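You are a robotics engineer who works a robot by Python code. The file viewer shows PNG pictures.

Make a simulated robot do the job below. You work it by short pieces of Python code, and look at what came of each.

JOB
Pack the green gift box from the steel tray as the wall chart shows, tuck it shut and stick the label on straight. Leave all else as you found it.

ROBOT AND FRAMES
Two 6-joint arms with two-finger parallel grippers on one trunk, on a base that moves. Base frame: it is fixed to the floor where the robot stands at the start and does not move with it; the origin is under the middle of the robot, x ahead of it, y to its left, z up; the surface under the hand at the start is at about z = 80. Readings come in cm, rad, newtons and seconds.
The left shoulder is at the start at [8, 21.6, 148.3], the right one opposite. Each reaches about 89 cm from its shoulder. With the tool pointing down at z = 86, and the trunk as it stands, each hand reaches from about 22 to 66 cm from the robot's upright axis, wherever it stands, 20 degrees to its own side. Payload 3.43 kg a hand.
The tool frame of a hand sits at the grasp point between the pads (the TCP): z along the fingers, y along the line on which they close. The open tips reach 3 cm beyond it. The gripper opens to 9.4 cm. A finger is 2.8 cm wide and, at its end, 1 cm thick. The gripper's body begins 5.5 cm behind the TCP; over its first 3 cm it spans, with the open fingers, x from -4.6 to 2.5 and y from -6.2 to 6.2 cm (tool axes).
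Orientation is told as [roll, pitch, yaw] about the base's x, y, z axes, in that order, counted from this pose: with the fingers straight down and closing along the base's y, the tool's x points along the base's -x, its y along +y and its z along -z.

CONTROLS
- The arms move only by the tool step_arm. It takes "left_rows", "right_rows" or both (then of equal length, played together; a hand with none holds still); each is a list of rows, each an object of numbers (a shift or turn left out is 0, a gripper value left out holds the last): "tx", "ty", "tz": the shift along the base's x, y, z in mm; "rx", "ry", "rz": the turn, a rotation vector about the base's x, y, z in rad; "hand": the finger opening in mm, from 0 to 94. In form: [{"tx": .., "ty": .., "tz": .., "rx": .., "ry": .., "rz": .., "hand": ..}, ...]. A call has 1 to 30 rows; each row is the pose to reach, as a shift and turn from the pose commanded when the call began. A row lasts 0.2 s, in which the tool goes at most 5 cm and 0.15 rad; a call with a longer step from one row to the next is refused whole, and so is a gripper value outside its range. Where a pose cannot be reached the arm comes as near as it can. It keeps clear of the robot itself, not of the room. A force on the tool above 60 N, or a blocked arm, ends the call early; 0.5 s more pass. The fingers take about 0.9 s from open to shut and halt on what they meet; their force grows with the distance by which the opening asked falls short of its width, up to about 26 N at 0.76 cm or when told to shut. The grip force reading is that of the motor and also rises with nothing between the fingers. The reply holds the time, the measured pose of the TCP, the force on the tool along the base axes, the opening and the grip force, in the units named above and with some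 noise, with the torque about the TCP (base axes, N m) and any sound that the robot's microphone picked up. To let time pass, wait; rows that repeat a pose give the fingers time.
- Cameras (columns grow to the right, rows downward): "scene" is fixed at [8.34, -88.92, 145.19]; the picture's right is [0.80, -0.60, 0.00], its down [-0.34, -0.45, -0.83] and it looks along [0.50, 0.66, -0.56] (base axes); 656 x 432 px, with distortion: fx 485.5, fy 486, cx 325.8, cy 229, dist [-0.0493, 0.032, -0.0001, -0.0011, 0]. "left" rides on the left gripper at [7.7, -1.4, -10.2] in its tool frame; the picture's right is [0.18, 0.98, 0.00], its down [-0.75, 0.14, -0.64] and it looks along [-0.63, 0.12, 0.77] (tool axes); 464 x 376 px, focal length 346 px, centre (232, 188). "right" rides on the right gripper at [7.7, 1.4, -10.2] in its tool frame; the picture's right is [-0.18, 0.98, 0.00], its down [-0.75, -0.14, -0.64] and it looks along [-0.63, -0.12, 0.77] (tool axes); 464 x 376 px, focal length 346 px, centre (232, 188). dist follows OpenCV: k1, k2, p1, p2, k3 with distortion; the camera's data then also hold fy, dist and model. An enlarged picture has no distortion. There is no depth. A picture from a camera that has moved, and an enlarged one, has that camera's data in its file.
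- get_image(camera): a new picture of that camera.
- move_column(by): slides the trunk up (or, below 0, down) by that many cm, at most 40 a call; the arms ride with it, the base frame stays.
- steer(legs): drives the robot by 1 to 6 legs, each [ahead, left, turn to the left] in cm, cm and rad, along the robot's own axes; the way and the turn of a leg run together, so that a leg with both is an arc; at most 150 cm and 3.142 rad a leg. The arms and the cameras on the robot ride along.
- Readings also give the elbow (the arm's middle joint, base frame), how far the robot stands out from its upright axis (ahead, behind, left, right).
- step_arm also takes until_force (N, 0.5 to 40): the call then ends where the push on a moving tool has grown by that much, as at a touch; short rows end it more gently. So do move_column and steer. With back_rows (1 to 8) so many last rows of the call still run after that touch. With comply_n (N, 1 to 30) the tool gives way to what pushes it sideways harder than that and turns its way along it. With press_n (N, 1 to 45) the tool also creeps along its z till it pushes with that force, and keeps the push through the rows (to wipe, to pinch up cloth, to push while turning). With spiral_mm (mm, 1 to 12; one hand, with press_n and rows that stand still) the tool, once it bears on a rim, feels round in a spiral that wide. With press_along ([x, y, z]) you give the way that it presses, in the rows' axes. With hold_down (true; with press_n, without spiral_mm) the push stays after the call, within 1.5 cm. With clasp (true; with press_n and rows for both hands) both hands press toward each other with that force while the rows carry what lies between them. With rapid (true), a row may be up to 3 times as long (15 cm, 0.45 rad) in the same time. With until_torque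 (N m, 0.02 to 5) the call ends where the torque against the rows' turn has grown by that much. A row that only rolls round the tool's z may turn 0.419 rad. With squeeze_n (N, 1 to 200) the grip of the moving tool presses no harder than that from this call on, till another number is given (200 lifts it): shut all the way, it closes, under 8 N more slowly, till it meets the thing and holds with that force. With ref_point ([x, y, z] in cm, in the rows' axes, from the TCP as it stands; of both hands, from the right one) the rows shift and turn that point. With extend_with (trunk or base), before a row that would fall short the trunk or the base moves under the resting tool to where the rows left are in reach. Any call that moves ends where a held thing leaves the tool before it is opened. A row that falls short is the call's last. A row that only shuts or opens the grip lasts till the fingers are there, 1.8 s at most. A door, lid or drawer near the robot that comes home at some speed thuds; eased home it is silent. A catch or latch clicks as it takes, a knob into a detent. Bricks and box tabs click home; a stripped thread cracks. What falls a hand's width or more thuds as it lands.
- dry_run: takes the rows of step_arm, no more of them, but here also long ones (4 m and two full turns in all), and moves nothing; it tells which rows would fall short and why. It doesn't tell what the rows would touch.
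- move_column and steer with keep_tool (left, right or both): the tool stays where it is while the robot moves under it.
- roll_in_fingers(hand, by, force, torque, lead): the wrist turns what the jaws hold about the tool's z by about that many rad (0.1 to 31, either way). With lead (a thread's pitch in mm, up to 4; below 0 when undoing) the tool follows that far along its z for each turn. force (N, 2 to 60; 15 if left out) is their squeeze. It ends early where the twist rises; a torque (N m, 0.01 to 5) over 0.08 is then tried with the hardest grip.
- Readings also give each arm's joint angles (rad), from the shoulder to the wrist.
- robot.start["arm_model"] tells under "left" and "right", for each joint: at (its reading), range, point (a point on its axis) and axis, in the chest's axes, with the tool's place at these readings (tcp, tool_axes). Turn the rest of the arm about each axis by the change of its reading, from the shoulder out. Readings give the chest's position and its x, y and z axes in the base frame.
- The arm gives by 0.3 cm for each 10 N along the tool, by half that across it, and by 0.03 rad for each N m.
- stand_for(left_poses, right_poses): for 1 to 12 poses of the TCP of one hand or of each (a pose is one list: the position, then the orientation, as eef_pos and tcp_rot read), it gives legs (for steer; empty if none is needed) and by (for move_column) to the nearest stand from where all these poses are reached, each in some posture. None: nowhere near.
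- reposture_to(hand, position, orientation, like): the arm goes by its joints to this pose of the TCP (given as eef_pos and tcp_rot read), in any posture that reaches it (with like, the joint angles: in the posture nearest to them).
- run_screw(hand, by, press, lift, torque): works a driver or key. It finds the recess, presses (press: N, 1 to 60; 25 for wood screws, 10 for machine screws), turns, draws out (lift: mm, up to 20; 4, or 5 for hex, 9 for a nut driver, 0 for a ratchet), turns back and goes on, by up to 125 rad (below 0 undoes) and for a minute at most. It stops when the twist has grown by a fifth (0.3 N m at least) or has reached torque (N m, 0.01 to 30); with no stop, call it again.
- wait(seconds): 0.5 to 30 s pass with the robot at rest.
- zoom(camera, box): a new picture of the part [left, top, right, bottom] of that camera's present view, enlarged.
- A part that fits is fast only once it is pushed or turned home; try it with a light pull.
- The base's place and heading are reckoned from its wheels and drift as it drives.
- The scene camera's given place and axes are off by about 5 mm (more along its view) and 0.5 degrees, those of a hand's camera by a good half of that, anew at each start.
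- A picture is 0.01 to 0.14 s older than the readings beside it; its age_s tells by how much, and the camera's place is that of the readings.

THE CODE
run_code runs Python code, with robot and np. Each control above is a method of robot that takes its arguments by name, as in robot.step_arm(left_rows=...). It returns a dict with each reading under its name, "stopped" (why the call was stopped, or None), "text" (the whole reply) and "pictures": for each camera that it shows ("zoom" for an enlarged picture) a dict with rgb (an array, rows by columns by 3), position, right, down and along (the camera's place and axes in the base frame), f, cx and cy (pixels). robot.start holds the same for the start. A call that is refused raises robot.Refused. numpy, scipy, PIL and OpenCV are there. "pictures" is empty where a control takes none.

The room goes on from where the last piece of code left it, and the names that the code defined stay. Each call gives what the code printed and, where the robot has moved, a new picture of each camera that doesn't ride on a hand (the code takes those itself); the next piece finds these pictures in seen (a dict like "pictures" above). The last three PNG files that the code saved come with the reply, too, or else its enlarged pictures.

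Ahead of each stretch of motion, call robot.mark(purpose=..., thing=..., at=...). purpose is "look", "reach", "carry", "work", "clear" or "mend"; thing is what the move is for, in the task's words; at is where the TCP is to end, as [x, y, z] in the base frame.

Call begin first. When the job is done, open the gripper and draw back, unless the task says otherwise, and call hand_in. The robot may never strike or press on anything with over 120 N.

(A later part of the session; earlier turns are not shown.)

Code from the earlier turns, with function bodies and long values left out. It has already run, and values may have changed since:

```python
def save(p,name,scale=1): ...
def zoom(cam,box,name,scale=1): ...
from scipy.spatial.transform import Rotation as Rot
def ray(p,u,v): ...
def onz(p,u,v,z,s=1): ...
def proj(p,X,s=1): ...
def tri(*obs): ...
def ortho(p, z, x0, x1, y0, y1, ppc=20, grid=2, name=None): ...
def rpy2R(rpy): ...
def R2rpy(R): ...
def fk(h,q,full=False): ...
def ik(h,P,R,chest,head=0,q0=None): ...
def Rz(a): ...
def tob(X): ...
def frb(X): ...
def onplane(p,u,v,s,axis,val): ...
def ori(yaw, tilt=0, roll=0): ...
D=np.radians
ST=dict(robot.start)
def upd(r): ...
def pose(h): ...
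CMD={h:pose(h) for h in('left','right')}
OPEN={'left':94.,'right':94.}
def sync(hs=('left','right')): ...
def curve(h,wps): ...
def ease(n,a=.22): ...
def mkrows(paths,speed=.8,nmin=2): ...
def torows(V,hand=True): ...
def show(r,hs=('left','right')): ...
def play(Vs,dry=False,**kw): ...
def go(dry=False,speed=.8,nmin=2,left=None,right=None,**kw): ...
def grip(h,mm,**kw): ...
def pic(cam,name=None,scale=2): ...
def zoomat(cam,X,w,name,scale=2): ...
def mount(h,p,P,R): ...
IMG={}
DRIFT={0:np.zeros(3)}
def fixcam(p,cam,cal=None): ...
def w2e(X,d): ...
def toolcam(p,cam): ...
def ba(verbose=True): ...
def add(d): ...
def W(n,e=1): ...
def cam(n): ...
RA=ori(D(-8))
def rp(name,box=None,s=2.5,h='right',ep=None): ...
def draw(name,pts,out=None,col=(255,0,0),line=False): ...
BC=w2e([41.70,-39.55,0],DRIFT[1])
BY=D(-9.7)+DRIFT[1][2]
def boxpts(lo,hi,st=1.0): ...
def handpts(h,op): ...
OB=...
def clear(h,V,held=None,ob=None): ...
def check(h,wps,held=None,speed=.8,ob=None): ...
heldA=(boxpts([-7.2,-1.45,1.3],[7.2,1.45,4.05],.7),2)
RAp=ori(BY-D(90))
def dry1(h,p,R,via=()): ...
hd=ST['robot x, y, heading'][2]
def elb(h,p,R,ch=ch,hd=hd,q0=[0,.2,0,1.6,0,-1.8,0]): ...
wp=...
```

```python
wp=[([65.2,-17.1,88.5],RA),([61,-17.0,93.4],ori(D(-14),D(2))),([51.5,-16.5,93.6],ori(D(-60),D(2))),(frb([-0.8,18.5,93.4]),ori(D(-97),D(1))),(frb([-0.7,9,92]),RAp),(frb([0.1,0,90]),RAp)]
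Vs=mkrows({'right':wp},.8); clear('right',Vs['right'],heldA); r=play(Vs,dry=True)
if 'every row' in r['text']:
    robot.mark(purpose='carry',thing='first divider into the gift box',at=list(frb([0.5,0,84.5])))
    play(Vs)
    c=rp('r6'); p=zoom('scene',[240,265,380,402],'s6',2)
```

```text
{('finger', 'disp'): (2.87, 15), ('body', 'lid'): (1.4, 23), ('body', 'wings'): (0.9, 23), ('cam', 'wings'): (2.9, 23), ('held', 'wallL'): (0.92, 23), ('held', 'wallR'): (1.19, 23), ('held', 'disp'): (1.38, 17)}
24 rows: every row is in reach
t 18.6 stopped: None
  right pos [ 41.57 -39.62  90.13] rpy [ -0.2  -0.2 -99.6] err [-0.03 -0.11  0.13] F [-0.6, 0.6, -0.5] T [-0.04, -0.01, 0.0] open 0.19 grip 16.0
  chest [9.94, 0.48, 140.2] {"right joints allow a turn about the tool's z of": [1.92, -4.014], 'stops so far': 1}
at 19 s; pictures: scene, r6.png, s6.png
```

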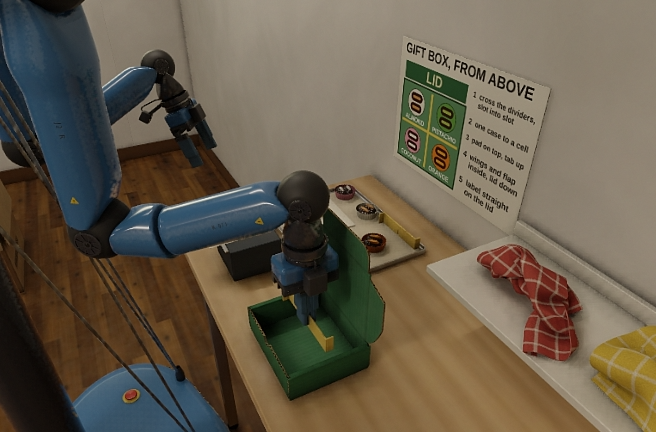

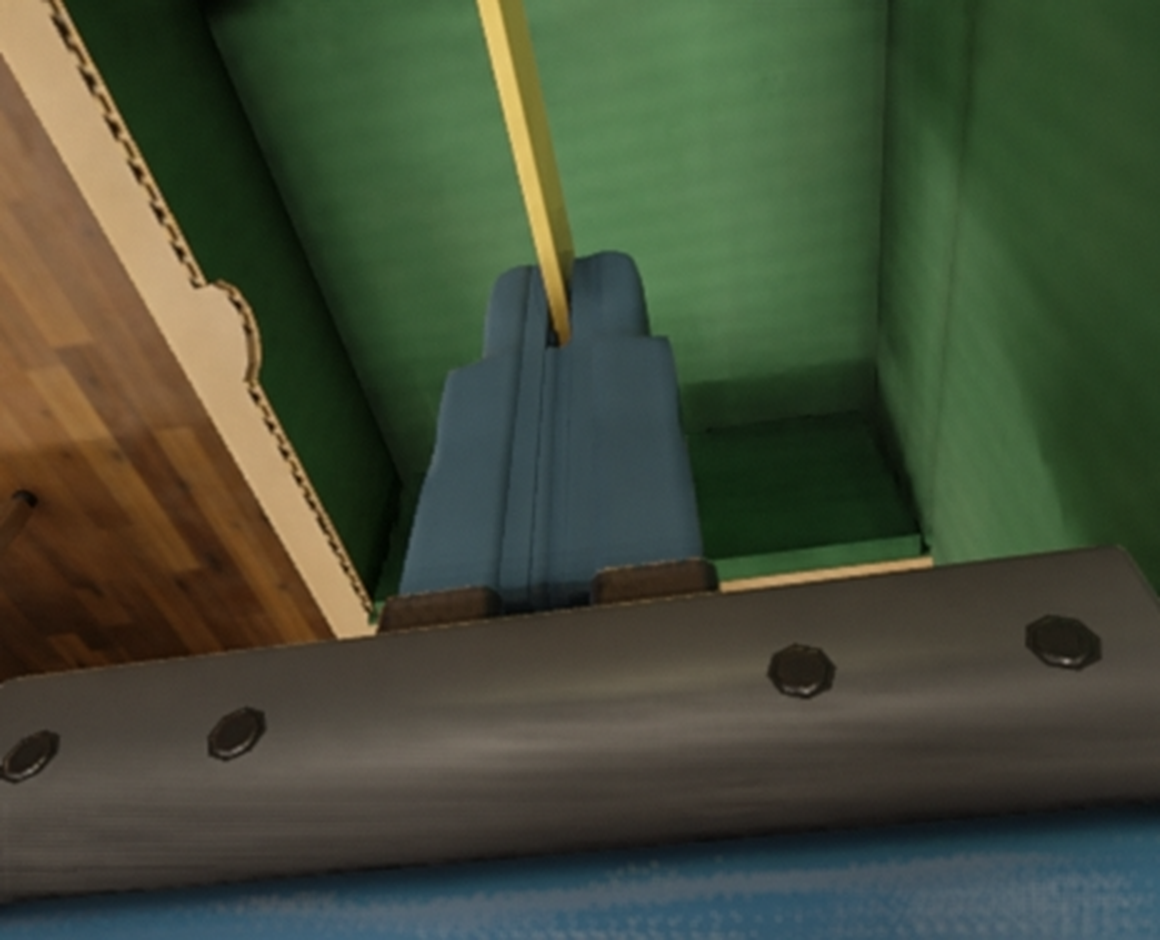

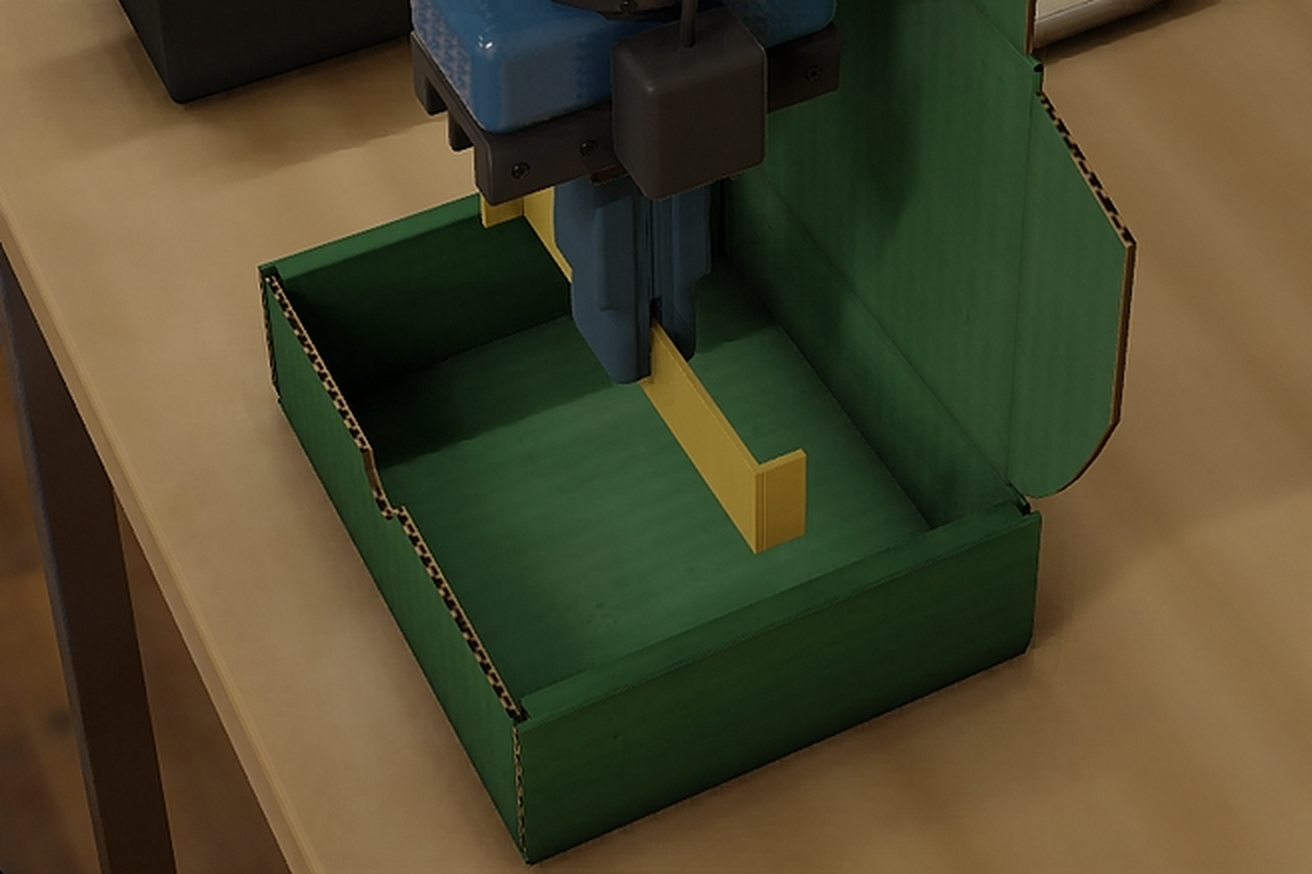

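```python
for n,uv,z in [('front top a',(70,10),85.25),('front top b',(374,606),85.25),('floor front a',(208,18),80.45),('floor front b',(402,480),80.45),('floor back a',(888,2),80.45),('floor back b',(877,400),80.45),('floor right a',(712,431),80.45),('floor right b',(855,413),80.45),('floor left',(230,14),80.45),('right top in a',(720,562),85.25),('right top in b',(918,537),85.25),('right top out',(930,556),85.25),('crease a',(972,2),85.25),('crease b',(932,520),85.25),('notch a',(207,285),85.25),('notch b',(253,383),85.25)]:
    print(n,tob(onz(c,*uv,z,2.5)))
print('leg',onz(c,25,498,0,2.5))
IMG['s6']=('scene',0,2); s6=cam('s6')
Pq,Rq=pose('right')
for t,uv in [((-7.2,0.1,4.03),(757,553)),((-7.2,0.1,1.3),(757,469))]:
    X=Pq+Rq@np.array([t[0],-t[1],t[2]]); d=DRIFT[1]; X0=Rz(-d[2])@(X-[d[0],d[1],0]); print(proj(s6,X0,2),uv)
```

```text
front top a [-6.78  5.82 85.25]
front top b [-6.92 -8.4  85.25]
floor front a [-6.82  4.62 80.45]
floor front b [-6.94 -8.21 80.45]
floor back a [ 6.96  2.26 80.45]
floor back b [ 6.98 -7.82 80.45]
floor right a [ 2.39 -8.07 80.45]
floor right b [ 6.39 -8.17 80.45]
floor left [-6.33  4.61 80.45]
right top in a [ 2.05 -8.38 85.25]
right top in b [ 6.77 -8.38 85.25]
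right top out [ 7.09 -9.1  85.25]
crease a [ 6.96  3.28 85.25]
crease b [ 7.06 -7.87 85.25]
notch a [-6.89  1.01 85.25]
notch b [-7.   -1.27 85.25]
leg [-70.21 -86.33   0.  ]
[756.09 549.28] (757, 553)
[756.48 472.06] (757, 469)
at 19 s; pictures: none, as the robot has not moved
```

```python
tA=frb([0.4,-0.05,0])
go(right=[([tA[0],tA[1],85.1],RAp)],speed=.4,nmin=4)
r=go(right=[([tA[0],tA[1],84.1],RAp)],nmin=6,until_force=2.5)
print(tob(pose('right')[0]))
c=rp('r7'); p=zoom('scene',[240,265,380,402],'s7',2)
```

```text
t 19.8 stopped: None
  right pos [ 41.82 -39.58  85.09] rpy [ -0.1  -0.1 -99.6] err [-0.07  0.03 -0.01] F [0.5, 0.5, -0.5] T [0.02, 0.03, 0.01] open 0.19 grip 15.9
  chest [9.95, 0.47, 140.2] {"right joints allow a turn about the tool's z of": [1.92, -4.014], 'stops so far': 1}
t 21.5 stopped: stopped in row 6 (right hand): the force on the tool changed by as much as was asked; the commanded pose now lies on the row's line, as far along as the tool got
  right pos [ 41.79 -39.81  84.41] rpy [ -0.1  -0.1 -99.6] err [-0.1  -0.2   0.31] F [-0.9, 0.0, -0.8] T [0.06, 0.0, 0.02] open 0.19 grip 16.2
  chest [9.95, 0.48, 140.2] {"right joints allow a turn about the tool's z of": [1.92, -4.014], 'stops so far': 1, 'stopped in row 6 (right hand)': "the force on the tool changed by as much as was asked; the commanded pose now lies on the row's line, as far along as the tool got"}
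time_s: 21.5
left_eef_pos: [50.55, 18.37, 94.98]
left_tcp_rot: [0.0, -0.353, -0.776]
left_contact_force: [-0.4, -0.4, 0.0]
left_torque: [0.03, -0.03, -0.02]
left_opening: 9.4
left_grasp_force: 0.1
left_joint angles: [-0.073, -0.12, 0.0, 2.142, 0.255, -1.761, -0.716]
left_elbow: [15.33, 22.65, 103.79]
right_eef_pos: [41.79, -39.81, 84.41]
right_tcp_rot: [-0.002, -0.002, -1.738]
right_contact_force: [-0.9, 0.0, -0.8]
right_torque: [0.06, 0.0, 0.02]
right_opening: 0.19
right_grasp_force: 16.2
right_joint angles: [0.817, -0.175, 0.0, 1.894, -0.003, -1.721, 1.016]
right_elbow: [18.04, -18.59, 103.87]
right joints allow a turn about the tool's z of: [1.92, -4.014]
trunk travel left (down, up): [-73.4, 10.6]
robot x, y, heading: [9.86, 0.37, 0.094]
stands out: [47.9, 39.2, 31.9, 48.3]
chest position: [9.95, 0.48, 140.2]
chest axes: [[0.9955, 0.0942, -0.0001], [-0.0942, 0.9955, 0.0001], [0.0001, -0.0001, 1.0]]
stops so far: 1
stopped in row 6 (right hand): the force on the tool changed by as much as was asked; the commanded pose now lies on the row's line, as far along as the tool got
[ 0.33 -0.26 84.41]
at 22 s; pictures: scene, r7.png, s7.png
```

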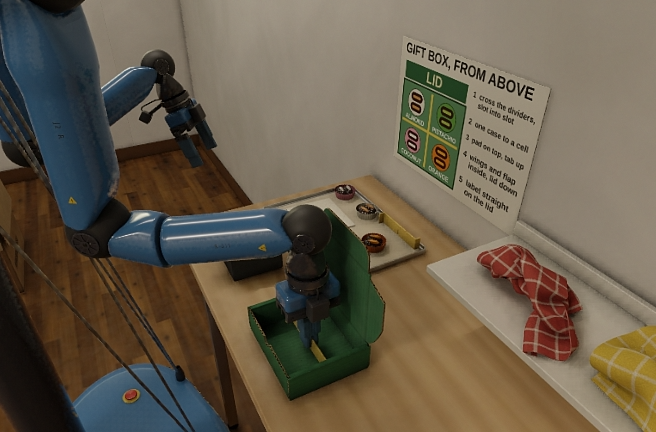

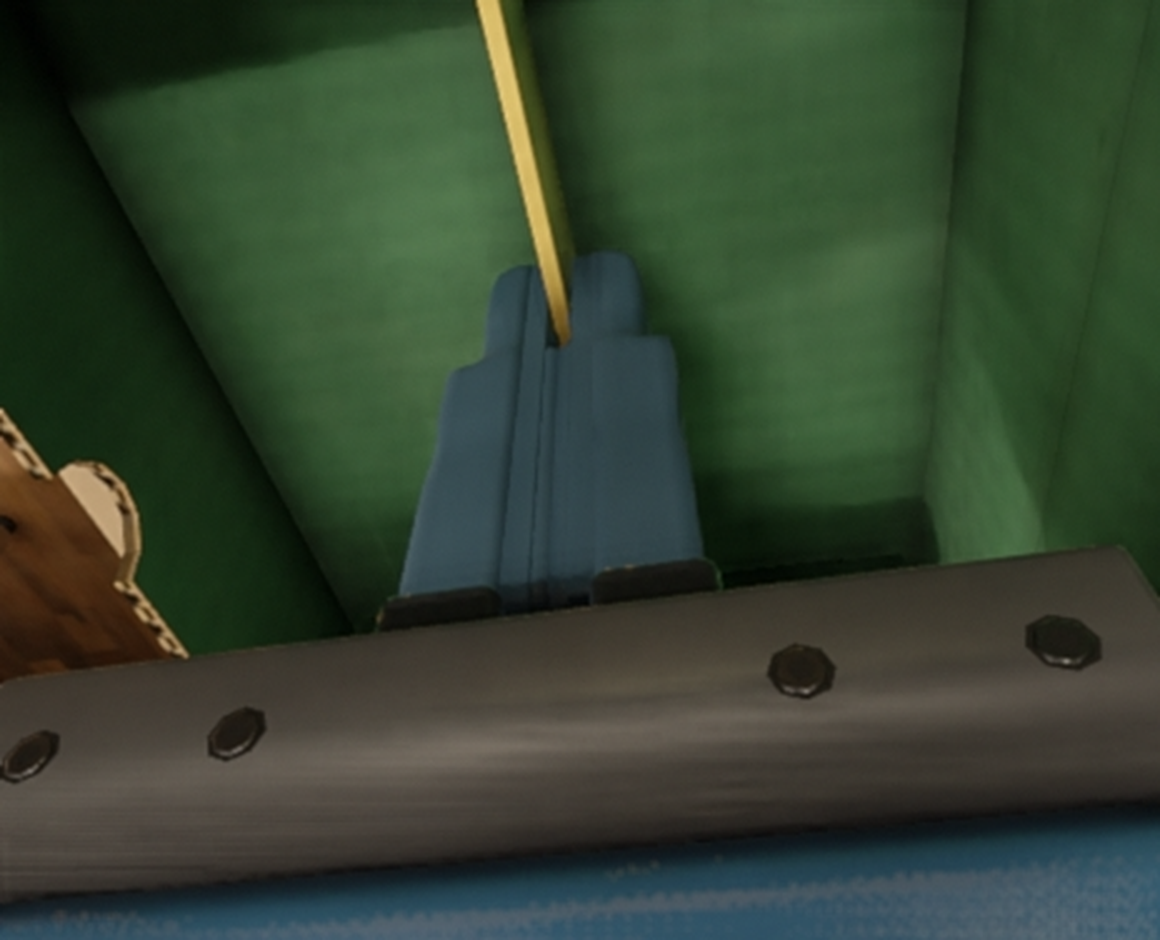

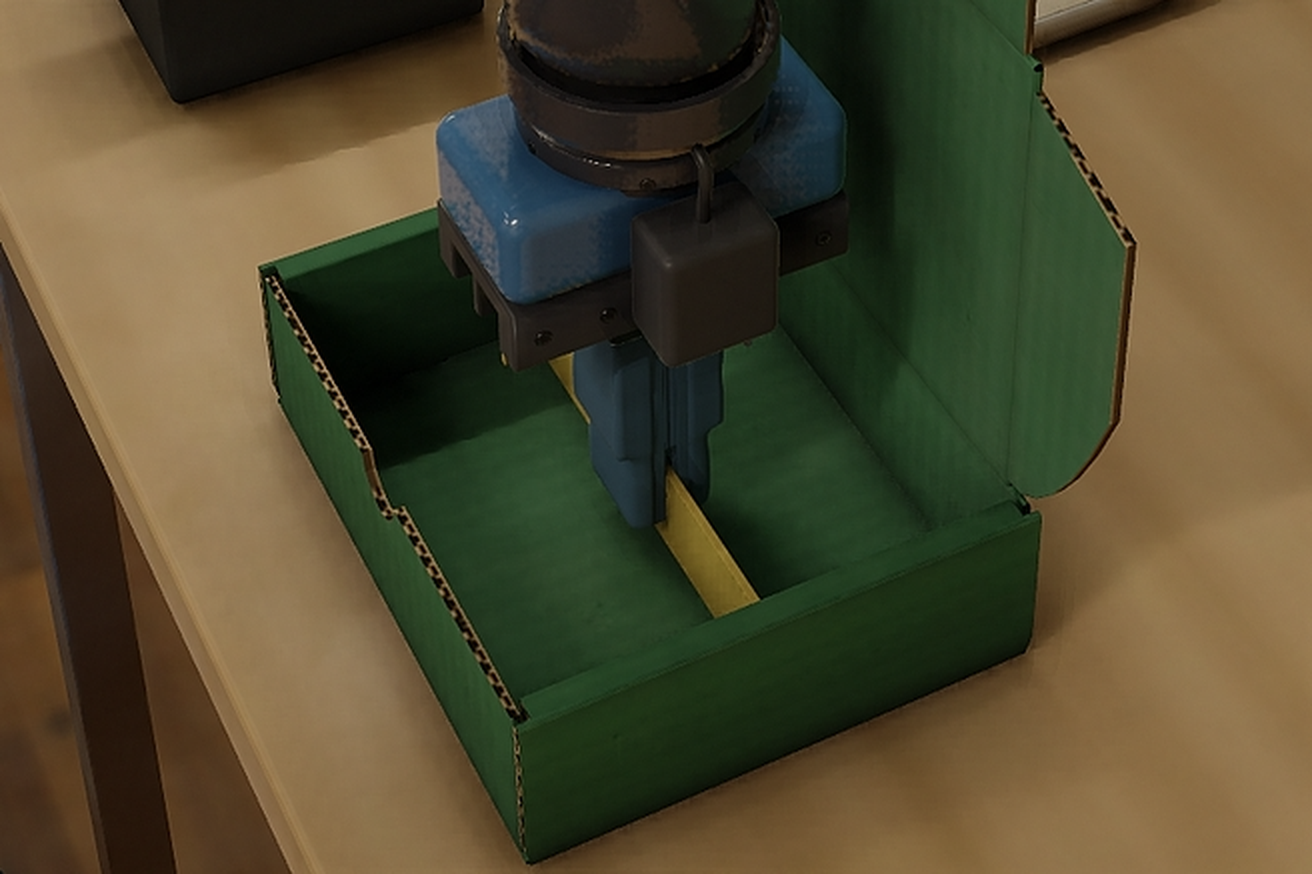

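```python
CMD['right']=(np.r_[tA[:2],84.41],RAp)
robot.mark(purpose='clear',thing='first divider',at=list(frb([0.2,0,90])))
grip('right',16)
go(right=[(frb([0.35,-0.05,87]),RAp),(frb([0.1,1,90]),RAp)],speed=.6)
c=rp('r8',[120,0,400,227]); p=zoom('scene',[255,290,364,363],'s8',2); IMG['s8']=('scene',0,2)
```

```text
t 22.2 stopped: None
  right pos [ 41.79 -39.8   84.42] rpy [ -0.1  -0.1 -99.6] err [-0.1  -0.19  0.01] F [0.1, -0.2, -0.2] T [0.04, 0.0, 0.0] open 1.6 grip 0.0
  chest [9.95, 0.48, 140.2] {'left_mean force': [-0.17, -0.14, -0.04], 'right_mean force': [-0.19, -0.21, 0.17], "right joints allow a turn about the tool's z of": [1.92, -4.014], 'stops so far': 1}
t 23.2 stopped: None
  right pos [ 41.79 -38.63  90.19] rpy [ -0.2  -0.3 -99.6] err [ 0.02 -0.1   0.19] F [-0.9, -0.5, 0.0] T [0.0, 0.01, 0.02] open 1.6 grip 0.0
  chest [9.94, 0.5, 140.2] {"right joints allow a turn about the tool's z of": [1.92, -4.014], 'stops so far': 1}
at 23 s; pictures: scene, r8.png, s8.png
```

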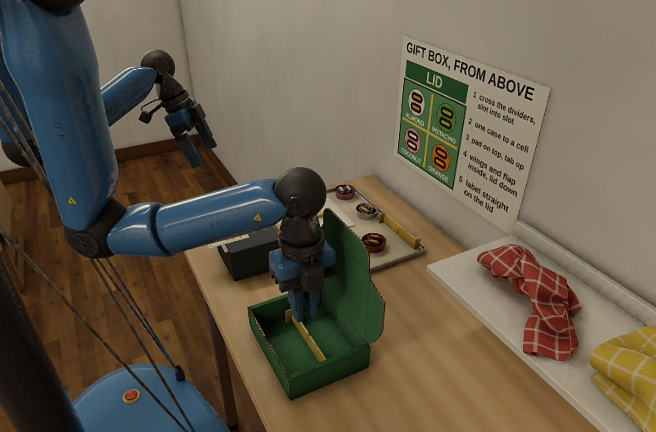

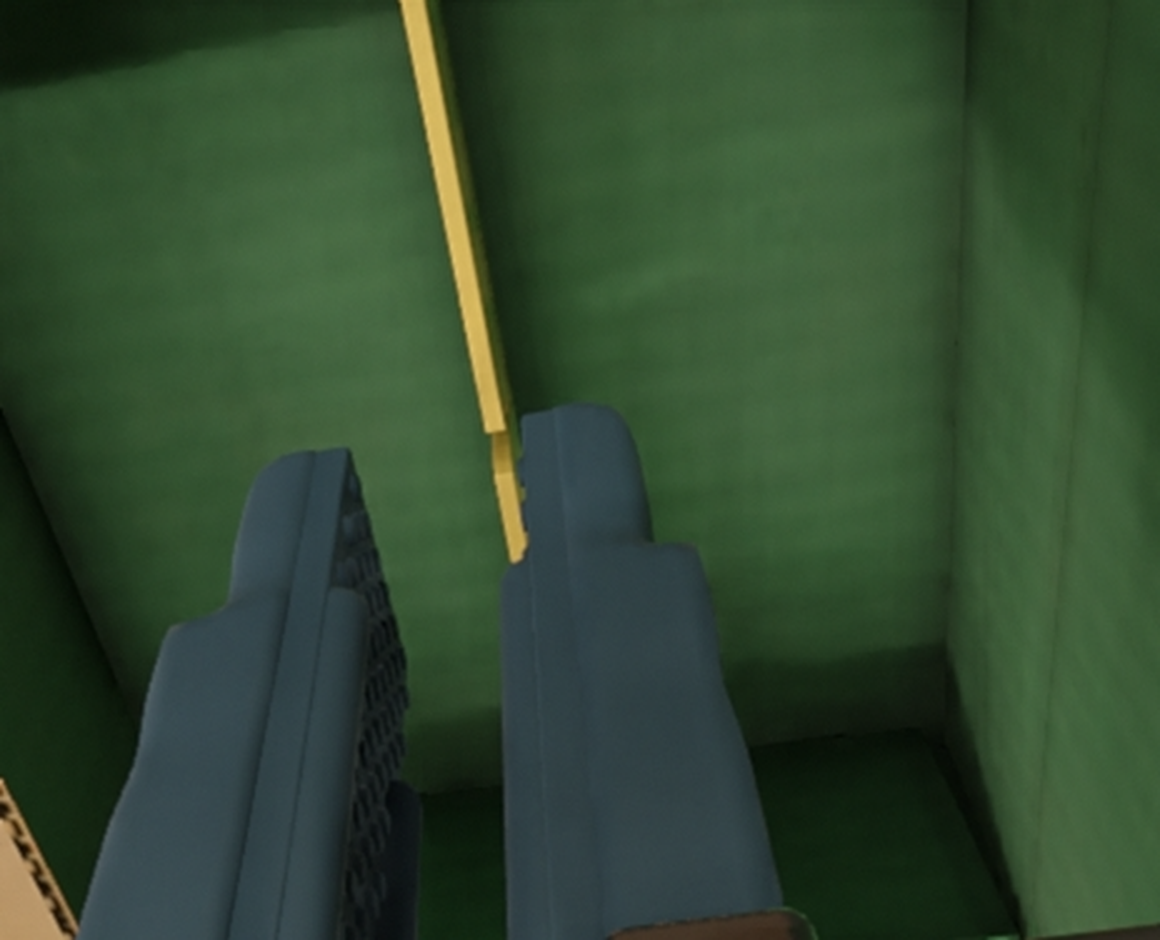

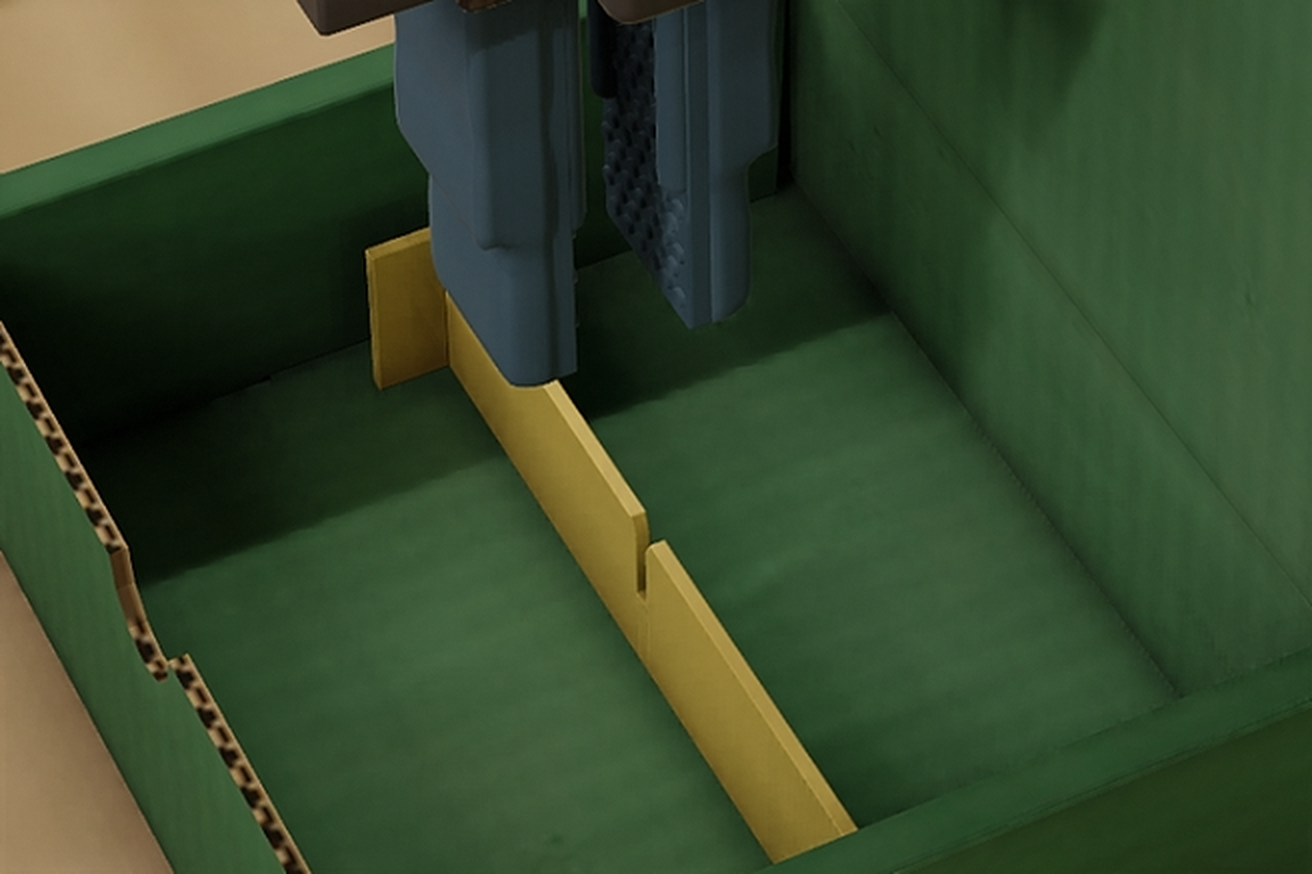

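```python
print(tob(onz(c,495,432,83.15,2.5)),tob(onz(c,502,474,83.15,2.5)),tob(onz(c,413,2,83.15,2.5)))
add({'As_l':[('r8',495,432),('s8',639,515)],'As_r':[('r8',502,474),('s8',657,544)]})
ba(False); print(tob(W('As_l')),tob(W('As_r')))
Bc=(W('B_fl_top')+W('B_nr_top'))/2; print(Bc)
yB=D(-99.5); dirB=np.array([np.cos(yB),np.sin(yB),0]); RB=ori(yB,D(8))
gB=Bc+1.98*dirB; gB[2]=84.5; print(gB)
hov=gB-RB[:,2]*2.9
wp=[(frb([-0.7,9,91.8]),RAp),(frb([-0.8,18,92.6]),ori(D(-99),D(2))),([52,-17,92.6],ori(yB,D(4))),([66,-21,91],RB,14),(hov+[-1.5,.3,1.2],RB),(hov,RB)]
Vs=check('right',wp)
```

```text
[ 0.42  0.1  83.15] [ 0.41 -0.5  83.15] [ 0.45  5.14 83.15]
scene [-0.18 -0.17  0.37] [0.09 0.23 0.02]
left [ 0.07 -0.13  0.29] [-0.12 -0.01 -0.08]
right [0.28 0.1  0.06] [ 0.03 -0.54  0.01]
finger [1.28 0.07 2.97] drift {0: (array([0., 0.]), np.float64(0.0)), 1: (array([-0.25, -0.  ]), np.float64(0.07))} rms 0.03532031155673613
bad [('padFR', 'l3a', array([ 0.04, -0.15])), ('padFL', 'r2b', array([-0.01, -0.1 ])), ('padFL', 'l3a', array([ 0.01, -0.11])), ('padNL', 'lz2', array([ 0.09, -0.01])), ('padNL', 'l3a', array([ 0.01, -0.13])), ('A_nfoot_top', 'r2a', array([-0.09, -0.02])), ('A_ffoot_bot', 'l3a', array([ 0.  , -0.12])), ('BLtop', 'rF', array([-0.02, -0.13]))]
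[ 0.42  0.11 83.15] [ 0.41 -0.51 83.14]
[ 78.18 -24.84  83.29]
[ 77.85 -26.79  84.5 ]
{('finger', 'disp'): (1.9, 7), ('body', 'lid'): (1.48, 0), ('body', 'wings'): (0.98, 0), ('cam', 'wings'): (2.99, 0)}
16 rows: every row is in reach
at 23 s; pictures: scene
```

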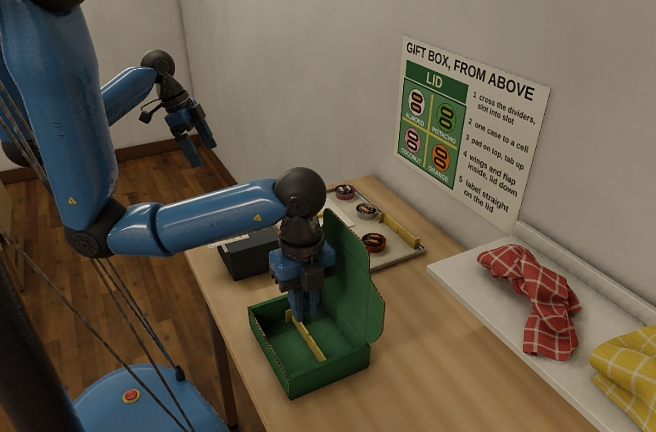

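```python
robot.mark(purpose='reach',thing='second divider (slot down)',at=list(gB))
play(Vs)
c=rp('r9',[120,0,400,227]); p=zoomat('scene',[78,-25,84],90,'s9'); IMG['s9']=('scene',0,2)
draw('r9',[np.r_[Bc[:2],83.25]+t*dirB for t in (-6,-3,0,3,6)])
```

```text
t 27.0 stopped: None
  right pos [ 77.92 -26.54  87.4 ] rpy [ -0.3  -8.  -99.6] err [-0.   -0.15  0.03] F [0.0, -0.9, -0.5] T [-0.04, 0.0, 0.0] open 1.39 grip 0.0
  chest [9.95, 0.47, 140.2] {"right joints allow a turn about the tool's z of": [1.222, -4.712], 'stops so far': 1}
at 27 s; pictures: scene, s9.png, r9.png
```

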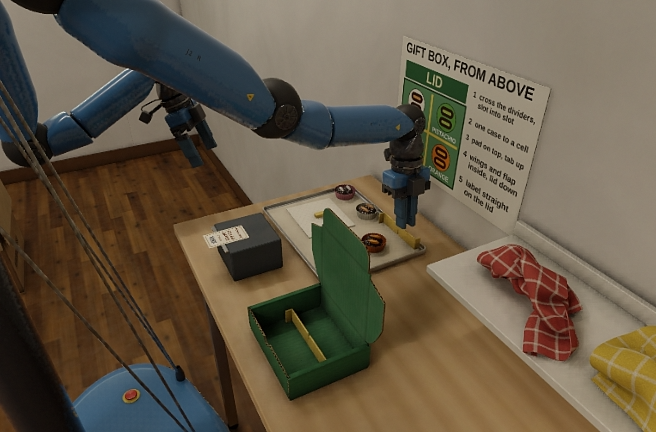

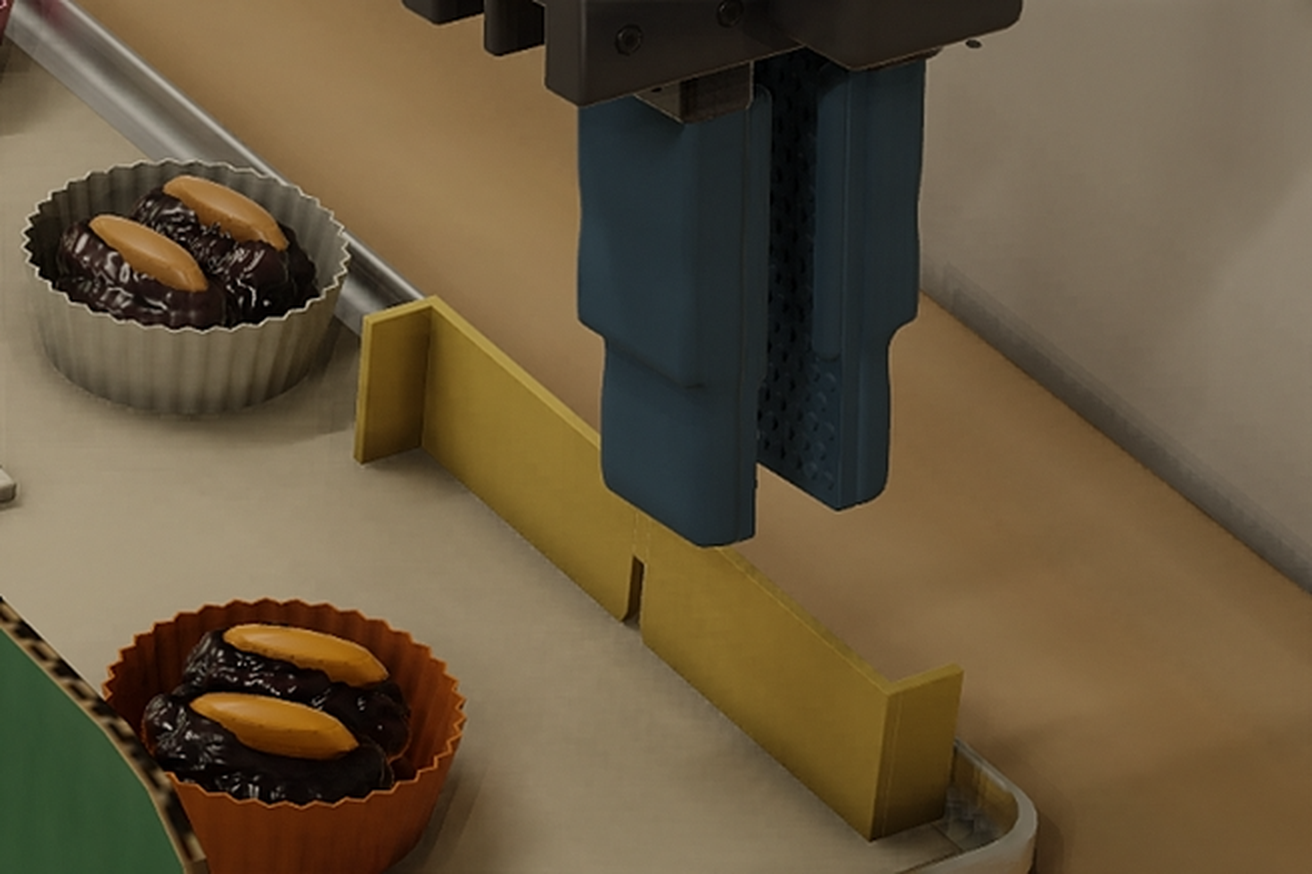

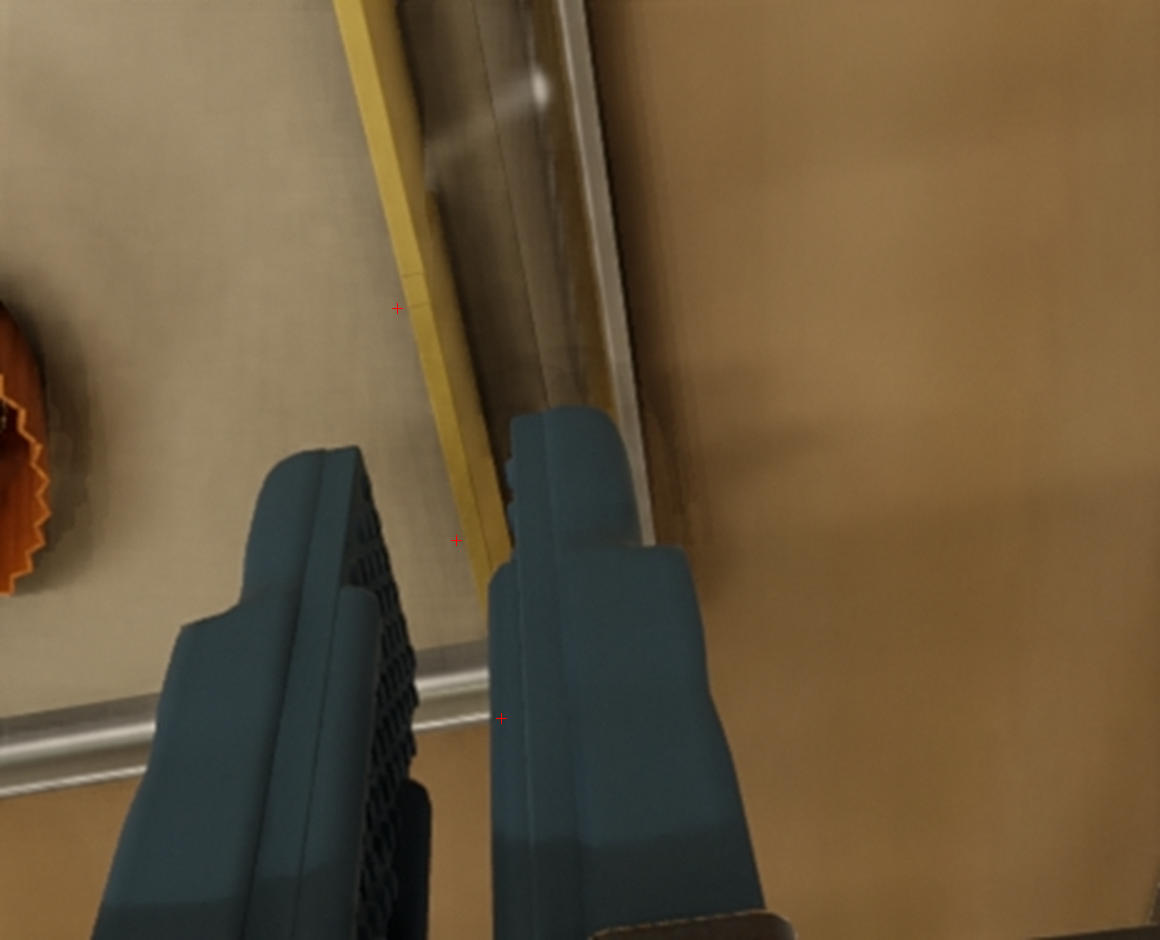

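```python
Bc=onz(c,416.5,290,83.2,2.5); e0=onz(c,347,2,83.2,2.5); e1=onz(c,480,560,83.2,2.5)
print(Bc,np.degrees(np.arctan2(*(e1-e0)[[1,0]])),np.linalg.norm(onz(c,413,274,83.2,2.5)-onz(c,420,306,83.2,2.5)))
gB=Bc+1.95*dirB; gB[2]=84.5
go(right=[(gB-RB[:,2]*1.5,RB),(gB,RB)],speed=.4,nmin=3)
grip('right',0,squeeze_n=200)
c=rp('r10',[120,0,400,227]); p=zoomat('scene',[78,-25,83],90,'s10'); IMG['s10']=('scene',0,2)
```

```text
[ 78.43 -24.75  83.2 ] -99.5679628472789 0.3520386460726691
t 28.3 stopped: None
  right pos [ 78.   -26.73  84.52] rpy [ -0.3  -8.  -99.6] err [-0.1  -0.06  0.02] F [0.5, -0.2, 0.7] T [0.01, 0.0, 0.02] open 1.39 grip 0.1
  chest [9.97, 0.44, 140.05] {"right joints allow a turn about the tool's z of": [1.222, -4.712], 'stops so far': 1}
t 29.1 stopped: None
  right pos [ 78.02 -26.72  84.57] rpy [ -0.3  -8.1 -99.8] err [-0.08 -0.05  0.07] F [-0.1, 0.4, -0.1] T [-0.03, -0.03, 0.03] open 0.15 grip 26.4
  chest [9.98, 0.45, 140.06] {'left_mean force': [0.18, 0.09, 0.14], 'right_mean force': [0.4, 0.34, -0.2], "right joints allow a turn about the tool's z of": [1.222, -4.712], 'stops so far': 1}
at 29 s; pictures: scene, r10.png, s10.png
```

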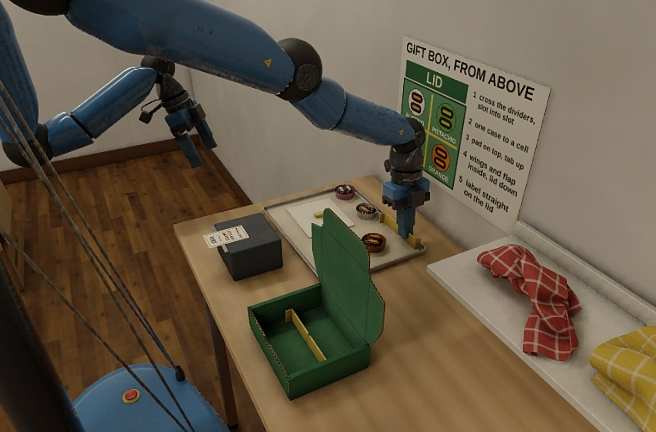

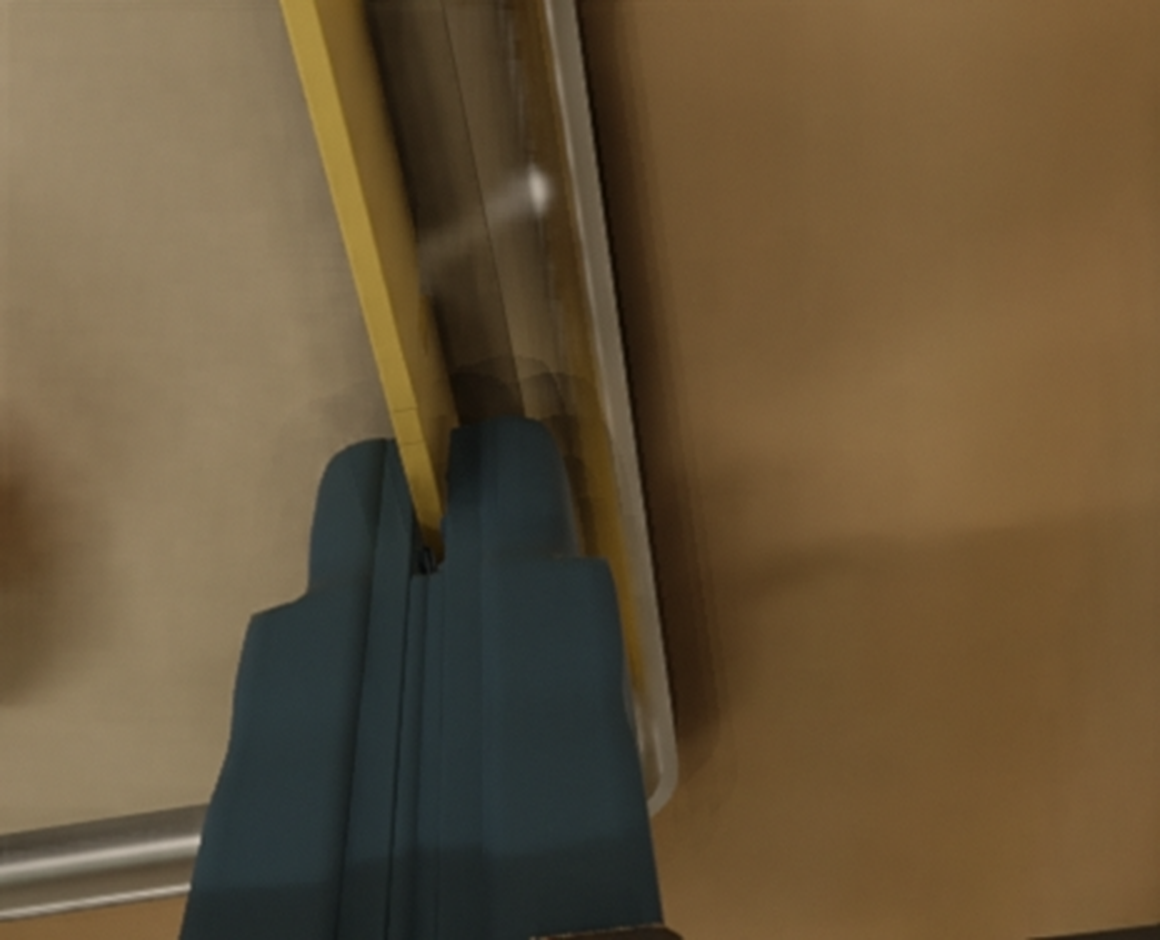

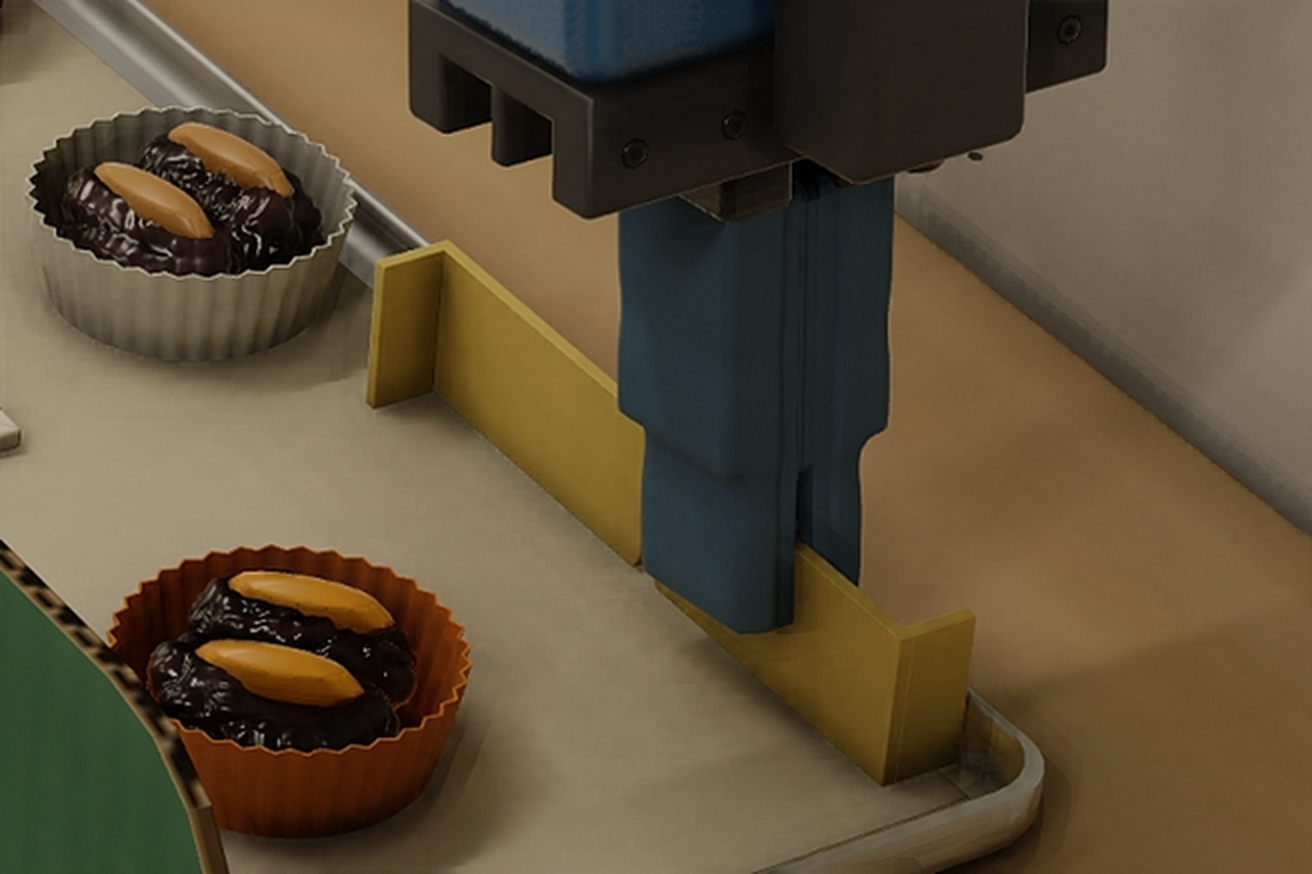

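```python
Pq,Rq=pose('right')
sB=Rq.T@(onz(c,407,425.5,83.2,2.5)-Pq); print('slot top in tool',sB, Rq.T@(onz(c,297,2,83.2,2.5)-Pq))
Xw=boxpts([-6.35,-1.45,-2.75],[6.35,1.45,0],.7)@Rz(yB).T+onz(c,407,425.5,83.2,2.5)
heldB=((Xw-Pq)@Rq,2)
RBp=ori(BY,D(8))
def tcpB(bx,by,ztop): return frb([bx,by,ztop])-RBp@sB
print(tob(tcpB(.42,-.2,83.15)))
wp=[(gB+[-.1,0,3.5],RB),([72,-23.5,92],ori(D(-88),D(8))),([60,-18.5,93.6],ori(D(-55),D(8))),(frb([4,21.5,93.8]),ori(D(-22),D(8))),(frb([1.2,15,93]),RBp),(frb([1.4,7,91.3]),RBp),(tcpB(0.0,0.2,88.6),RBp),(tcpB(0.3,-.2,86.7),RBp)]
Vs=check('right',wp,heldB,speed=.75)
```

```text
slot top in tool [2.12 0.05 1.08] [5.52 0.05 0.6 ]
[ 2.36 -0.25 84.52]
{('finger', 'wings'): (2.55, 22), ('finger', 'wallL'): (2.84, 18), ('body', 'lid'): (1.07, 22), ('body', 'wings'): (0.57, 22), ('held', 'lid'): (0.44, 22), ('held', 'wings'): (0.0, 22), ('held', 'wallL'): (1.8, 18), ('held', 'wallF'): (0.54, 21), ('held', 'disp'): (1.92, 15)}
23 rows: right hand would fall short: row 1, 2, 3, 4, 5, 6, 7, 8, 9, 10, 11, 12, 13, 14, 15, 16, 17, 18, 19, 20, 21, 22, 23 (row 1: joint 3 at its end (1 is at the shoulder); short by 0.6 cm and 0.0 rad; another posture of the arm reaches the last pose; with extend_with the robot looks for a place from which the rows are in reach)
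at 29 s; pictures: scene
```

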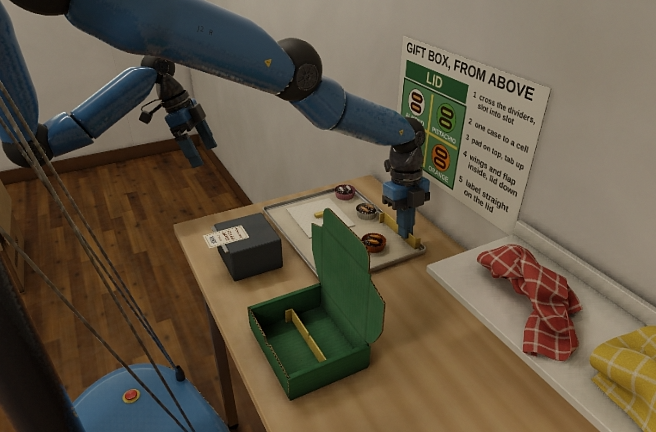

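```python
print(ST['right_joint angles'],ST['right_elbow'])
q=np.array(ST['right_joint angles'])
for e in np.arange(0,0.9,.1):
    qq=q.copy(); qq[3]=e; pts=fk('right',qq,True)[2]; print(round(e,1),round(np.linalg.norm(pts[5]-pts[1]),2),end=' | ')
print()
ch=np.array(ST['chest position'])
print(ik('right',*CMD['right'],ch,hd,[0,.5,0,1.4,0,-1.8,0]))
print(ik('right',*CMD['right'],ch,hd,q))
for dz in (.3,.6,1,2): print(dz,dry1('right',gB+[0,0,dz],RB)[:200])
```

```text
[0.157, 0.97, 0.0, 0.133, -0.154, -1.126, 1.744] [51.91, -22.41, 122.55]
0.0 67.99 | 0.1 68.27 | 0.2 68.39 | 0.3 68.33 | 0.4 68.11 | 0.5 67.71 | 0.6 67.15 | 0.7 66.42 | 0.8 65.53 | 
(array([ 0.16,  0.93,  0.  ,  0.22, -0.15, -1.16,  1.74]), np.float64(0.10069366174890461), np.float64(0.18275685756844476))
(array([ 0.16,  0.93,  0.  ,  0.22, -0.15, -1.16,  1.74]), np.float64(0.10069366129430933), np.float64(0.18274908222162772))
0.3 every row is in reach
0.6 every row is in reach
1 every row is in reach
2 right hand would fall short: row 1 (row 1: joint 3 at its end (1 is at the shoulder); short by 1.1 cm and 0.0 rad; another posture of the arm reaches the last pose; with extend_with the robot looks fo
at 29 s; pictures: scene
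```

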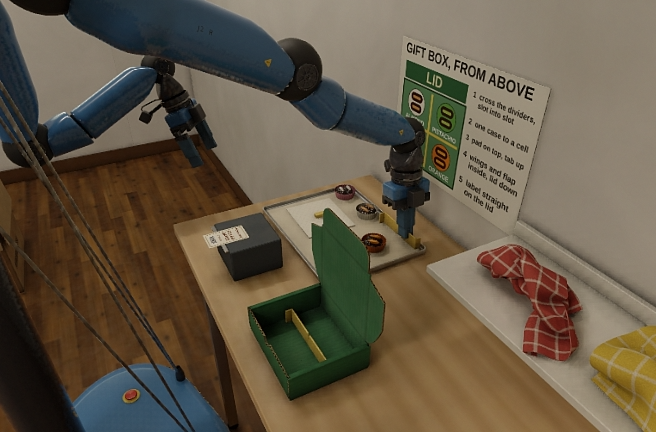

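```python
tgt=gB+[-4,1.5,6.5]; Rt=ori(D(-92),D(8))
qt,e,m=ik('right',tgt,Rt,ch,hd,[0.15,.7,0,.7,0,-1.4,1.7]); print(qt,e,m)
for t in (0,.03,.06,.1,.15,.2,.3,.5,.75,1):
    p,R=fk('right',q+(qt-q)*t); p=Rz(hd)@p+ch; R=Rz(hd)@R
    X=heldB[0]@R.T+p; print(t,p,np.degrees(R2rpy(R)).round(1),'lowest',X[:,2].min().round(2),'max x',X[:,0].max().round(2))
```

```text
[ 0.13  0.56  0.    1.13 -0.14 -1.68  1.55] 1.540831343704113e-13 0.32218597357712153
0 [ 77.94 -26.77  84.75] [ -0.2  -8.  -99.6] lowest 80.62 max x 80.78
0.03 [ 78.05 -26.75  84.83] [ -0.2  -8.1 -99.4] lowest 80.7 max x 80.85
0.06 [ 78.14 -26.72  84.91] [ -0.2  -8.1 -99.2] lowest 80.79 max x 80.91
0.1 [ 78.23 -26.68  85.04] [ -0.2  -8.1 -98.9] lowest 80.91 max x 80.97
0.15 [ 78.32 -26.64  85.21] [ -0.1  -8.2 -98.5] lowest 81.07 max x 81.0
0.2 [ 78.37 -26.58  85.41] [ -0.1  -8.2 -98.1] lowest 81.26 max x 81.0
0.3 [ 78.37 -26.46  85.87] [ -0.1  -8.3 -97.4] lowest 81.71 max x 80.89
0.5 [ 77.9  -26.16  87.  ] [ -0.1  -8.3 -95.9] lowest 82.84 max x 80.22
0.75 [ 76.47 -25.7   88.82] [ -0.   -8.2 -94. ] lowest 84.67 max x 78.52
1 [ 74.1  -25.17  91.  ] [ -0.  -8. -92.] lowest 86.87 max x 75.87
at 29 s; pictures: none, as the robot has not moved
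```

```python
tgt=gB+[-3,1.5,7.5]; Rt=ori(D(-92),D(8))
qt,e,m=ik('right',tgt,Rt,ch,hd,[0.15,.7,0,.7,0,-1.4,1.7])
robot.mark(purpose='carry',thing='second divider onto the first, slot into slot',at=list(tcpB(.42,-.2,83.15)))
r=upd(robot.reposture_to(hand='right',position=[float(x) for x in tgt],orientation=[float(x) for x in R2rpy(Rt)],like=[float(x) for x in qt]))
CMD['right']=(tgt,Rt); show(r,['right']); print(ST['right_joint angles'])
wp=[([60,-18.5,93.6],ori(D(-55),D(8))),(frb([4,21.5,93.8]),ori(D(-22),D(8))),(frb([1.2,15,93]),RBp),(frb([1.4,7,91.3]),RBp),(tcpB(0.0,0.2,88.6),RBp),(tcpB(0.3,-.2,86.7),RBp)]
Vs=check('right',wp,heldB,speed=.75)
```

```text
t 31.5 stopped: None
  right pos [ 75.09 -25.14  91.99] rpy [  0.1  -8.  -92.1] err [-0.01  0.03 -0.01] F [0.2, -0.7, -0.3] T [-0.04, 0.02, 0.04] open 0.14 grip 25.9
  chest [9.96, 0.44, 140.02] {'stops so far': 1}
[0.131, 0.592, 0.0, 1.103, -0.141, -1.695, 1.553]
{('finger', 'wings'): (2.55, 19), ('finger', 'wallL'): (2.85, 15), ('finger', 'disp'): (2.99, 12), ('body', 'lid'): (1.07, 19), ('body', 'wings'): (0.57, 19), ('held', 'lid'): (0.44, 19), ('held', 'wings'): (0.0, 19), ('held', 'wallL'): (1.9, 15), ('held', 'wallF'): (0.53, 18), ('held', 'disp'): (1.94, 7)}
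20 rows: right hand would fall short: row 17, 18, 19, 20 (row 17: the arm would meet the robot's body; short by 3.7 cm and 0.0 rad; another posture of the arm reaches the last pose; with extend_with the robot looks for a place from which the rows are in reach)
at 32 s; pictures: scene
```

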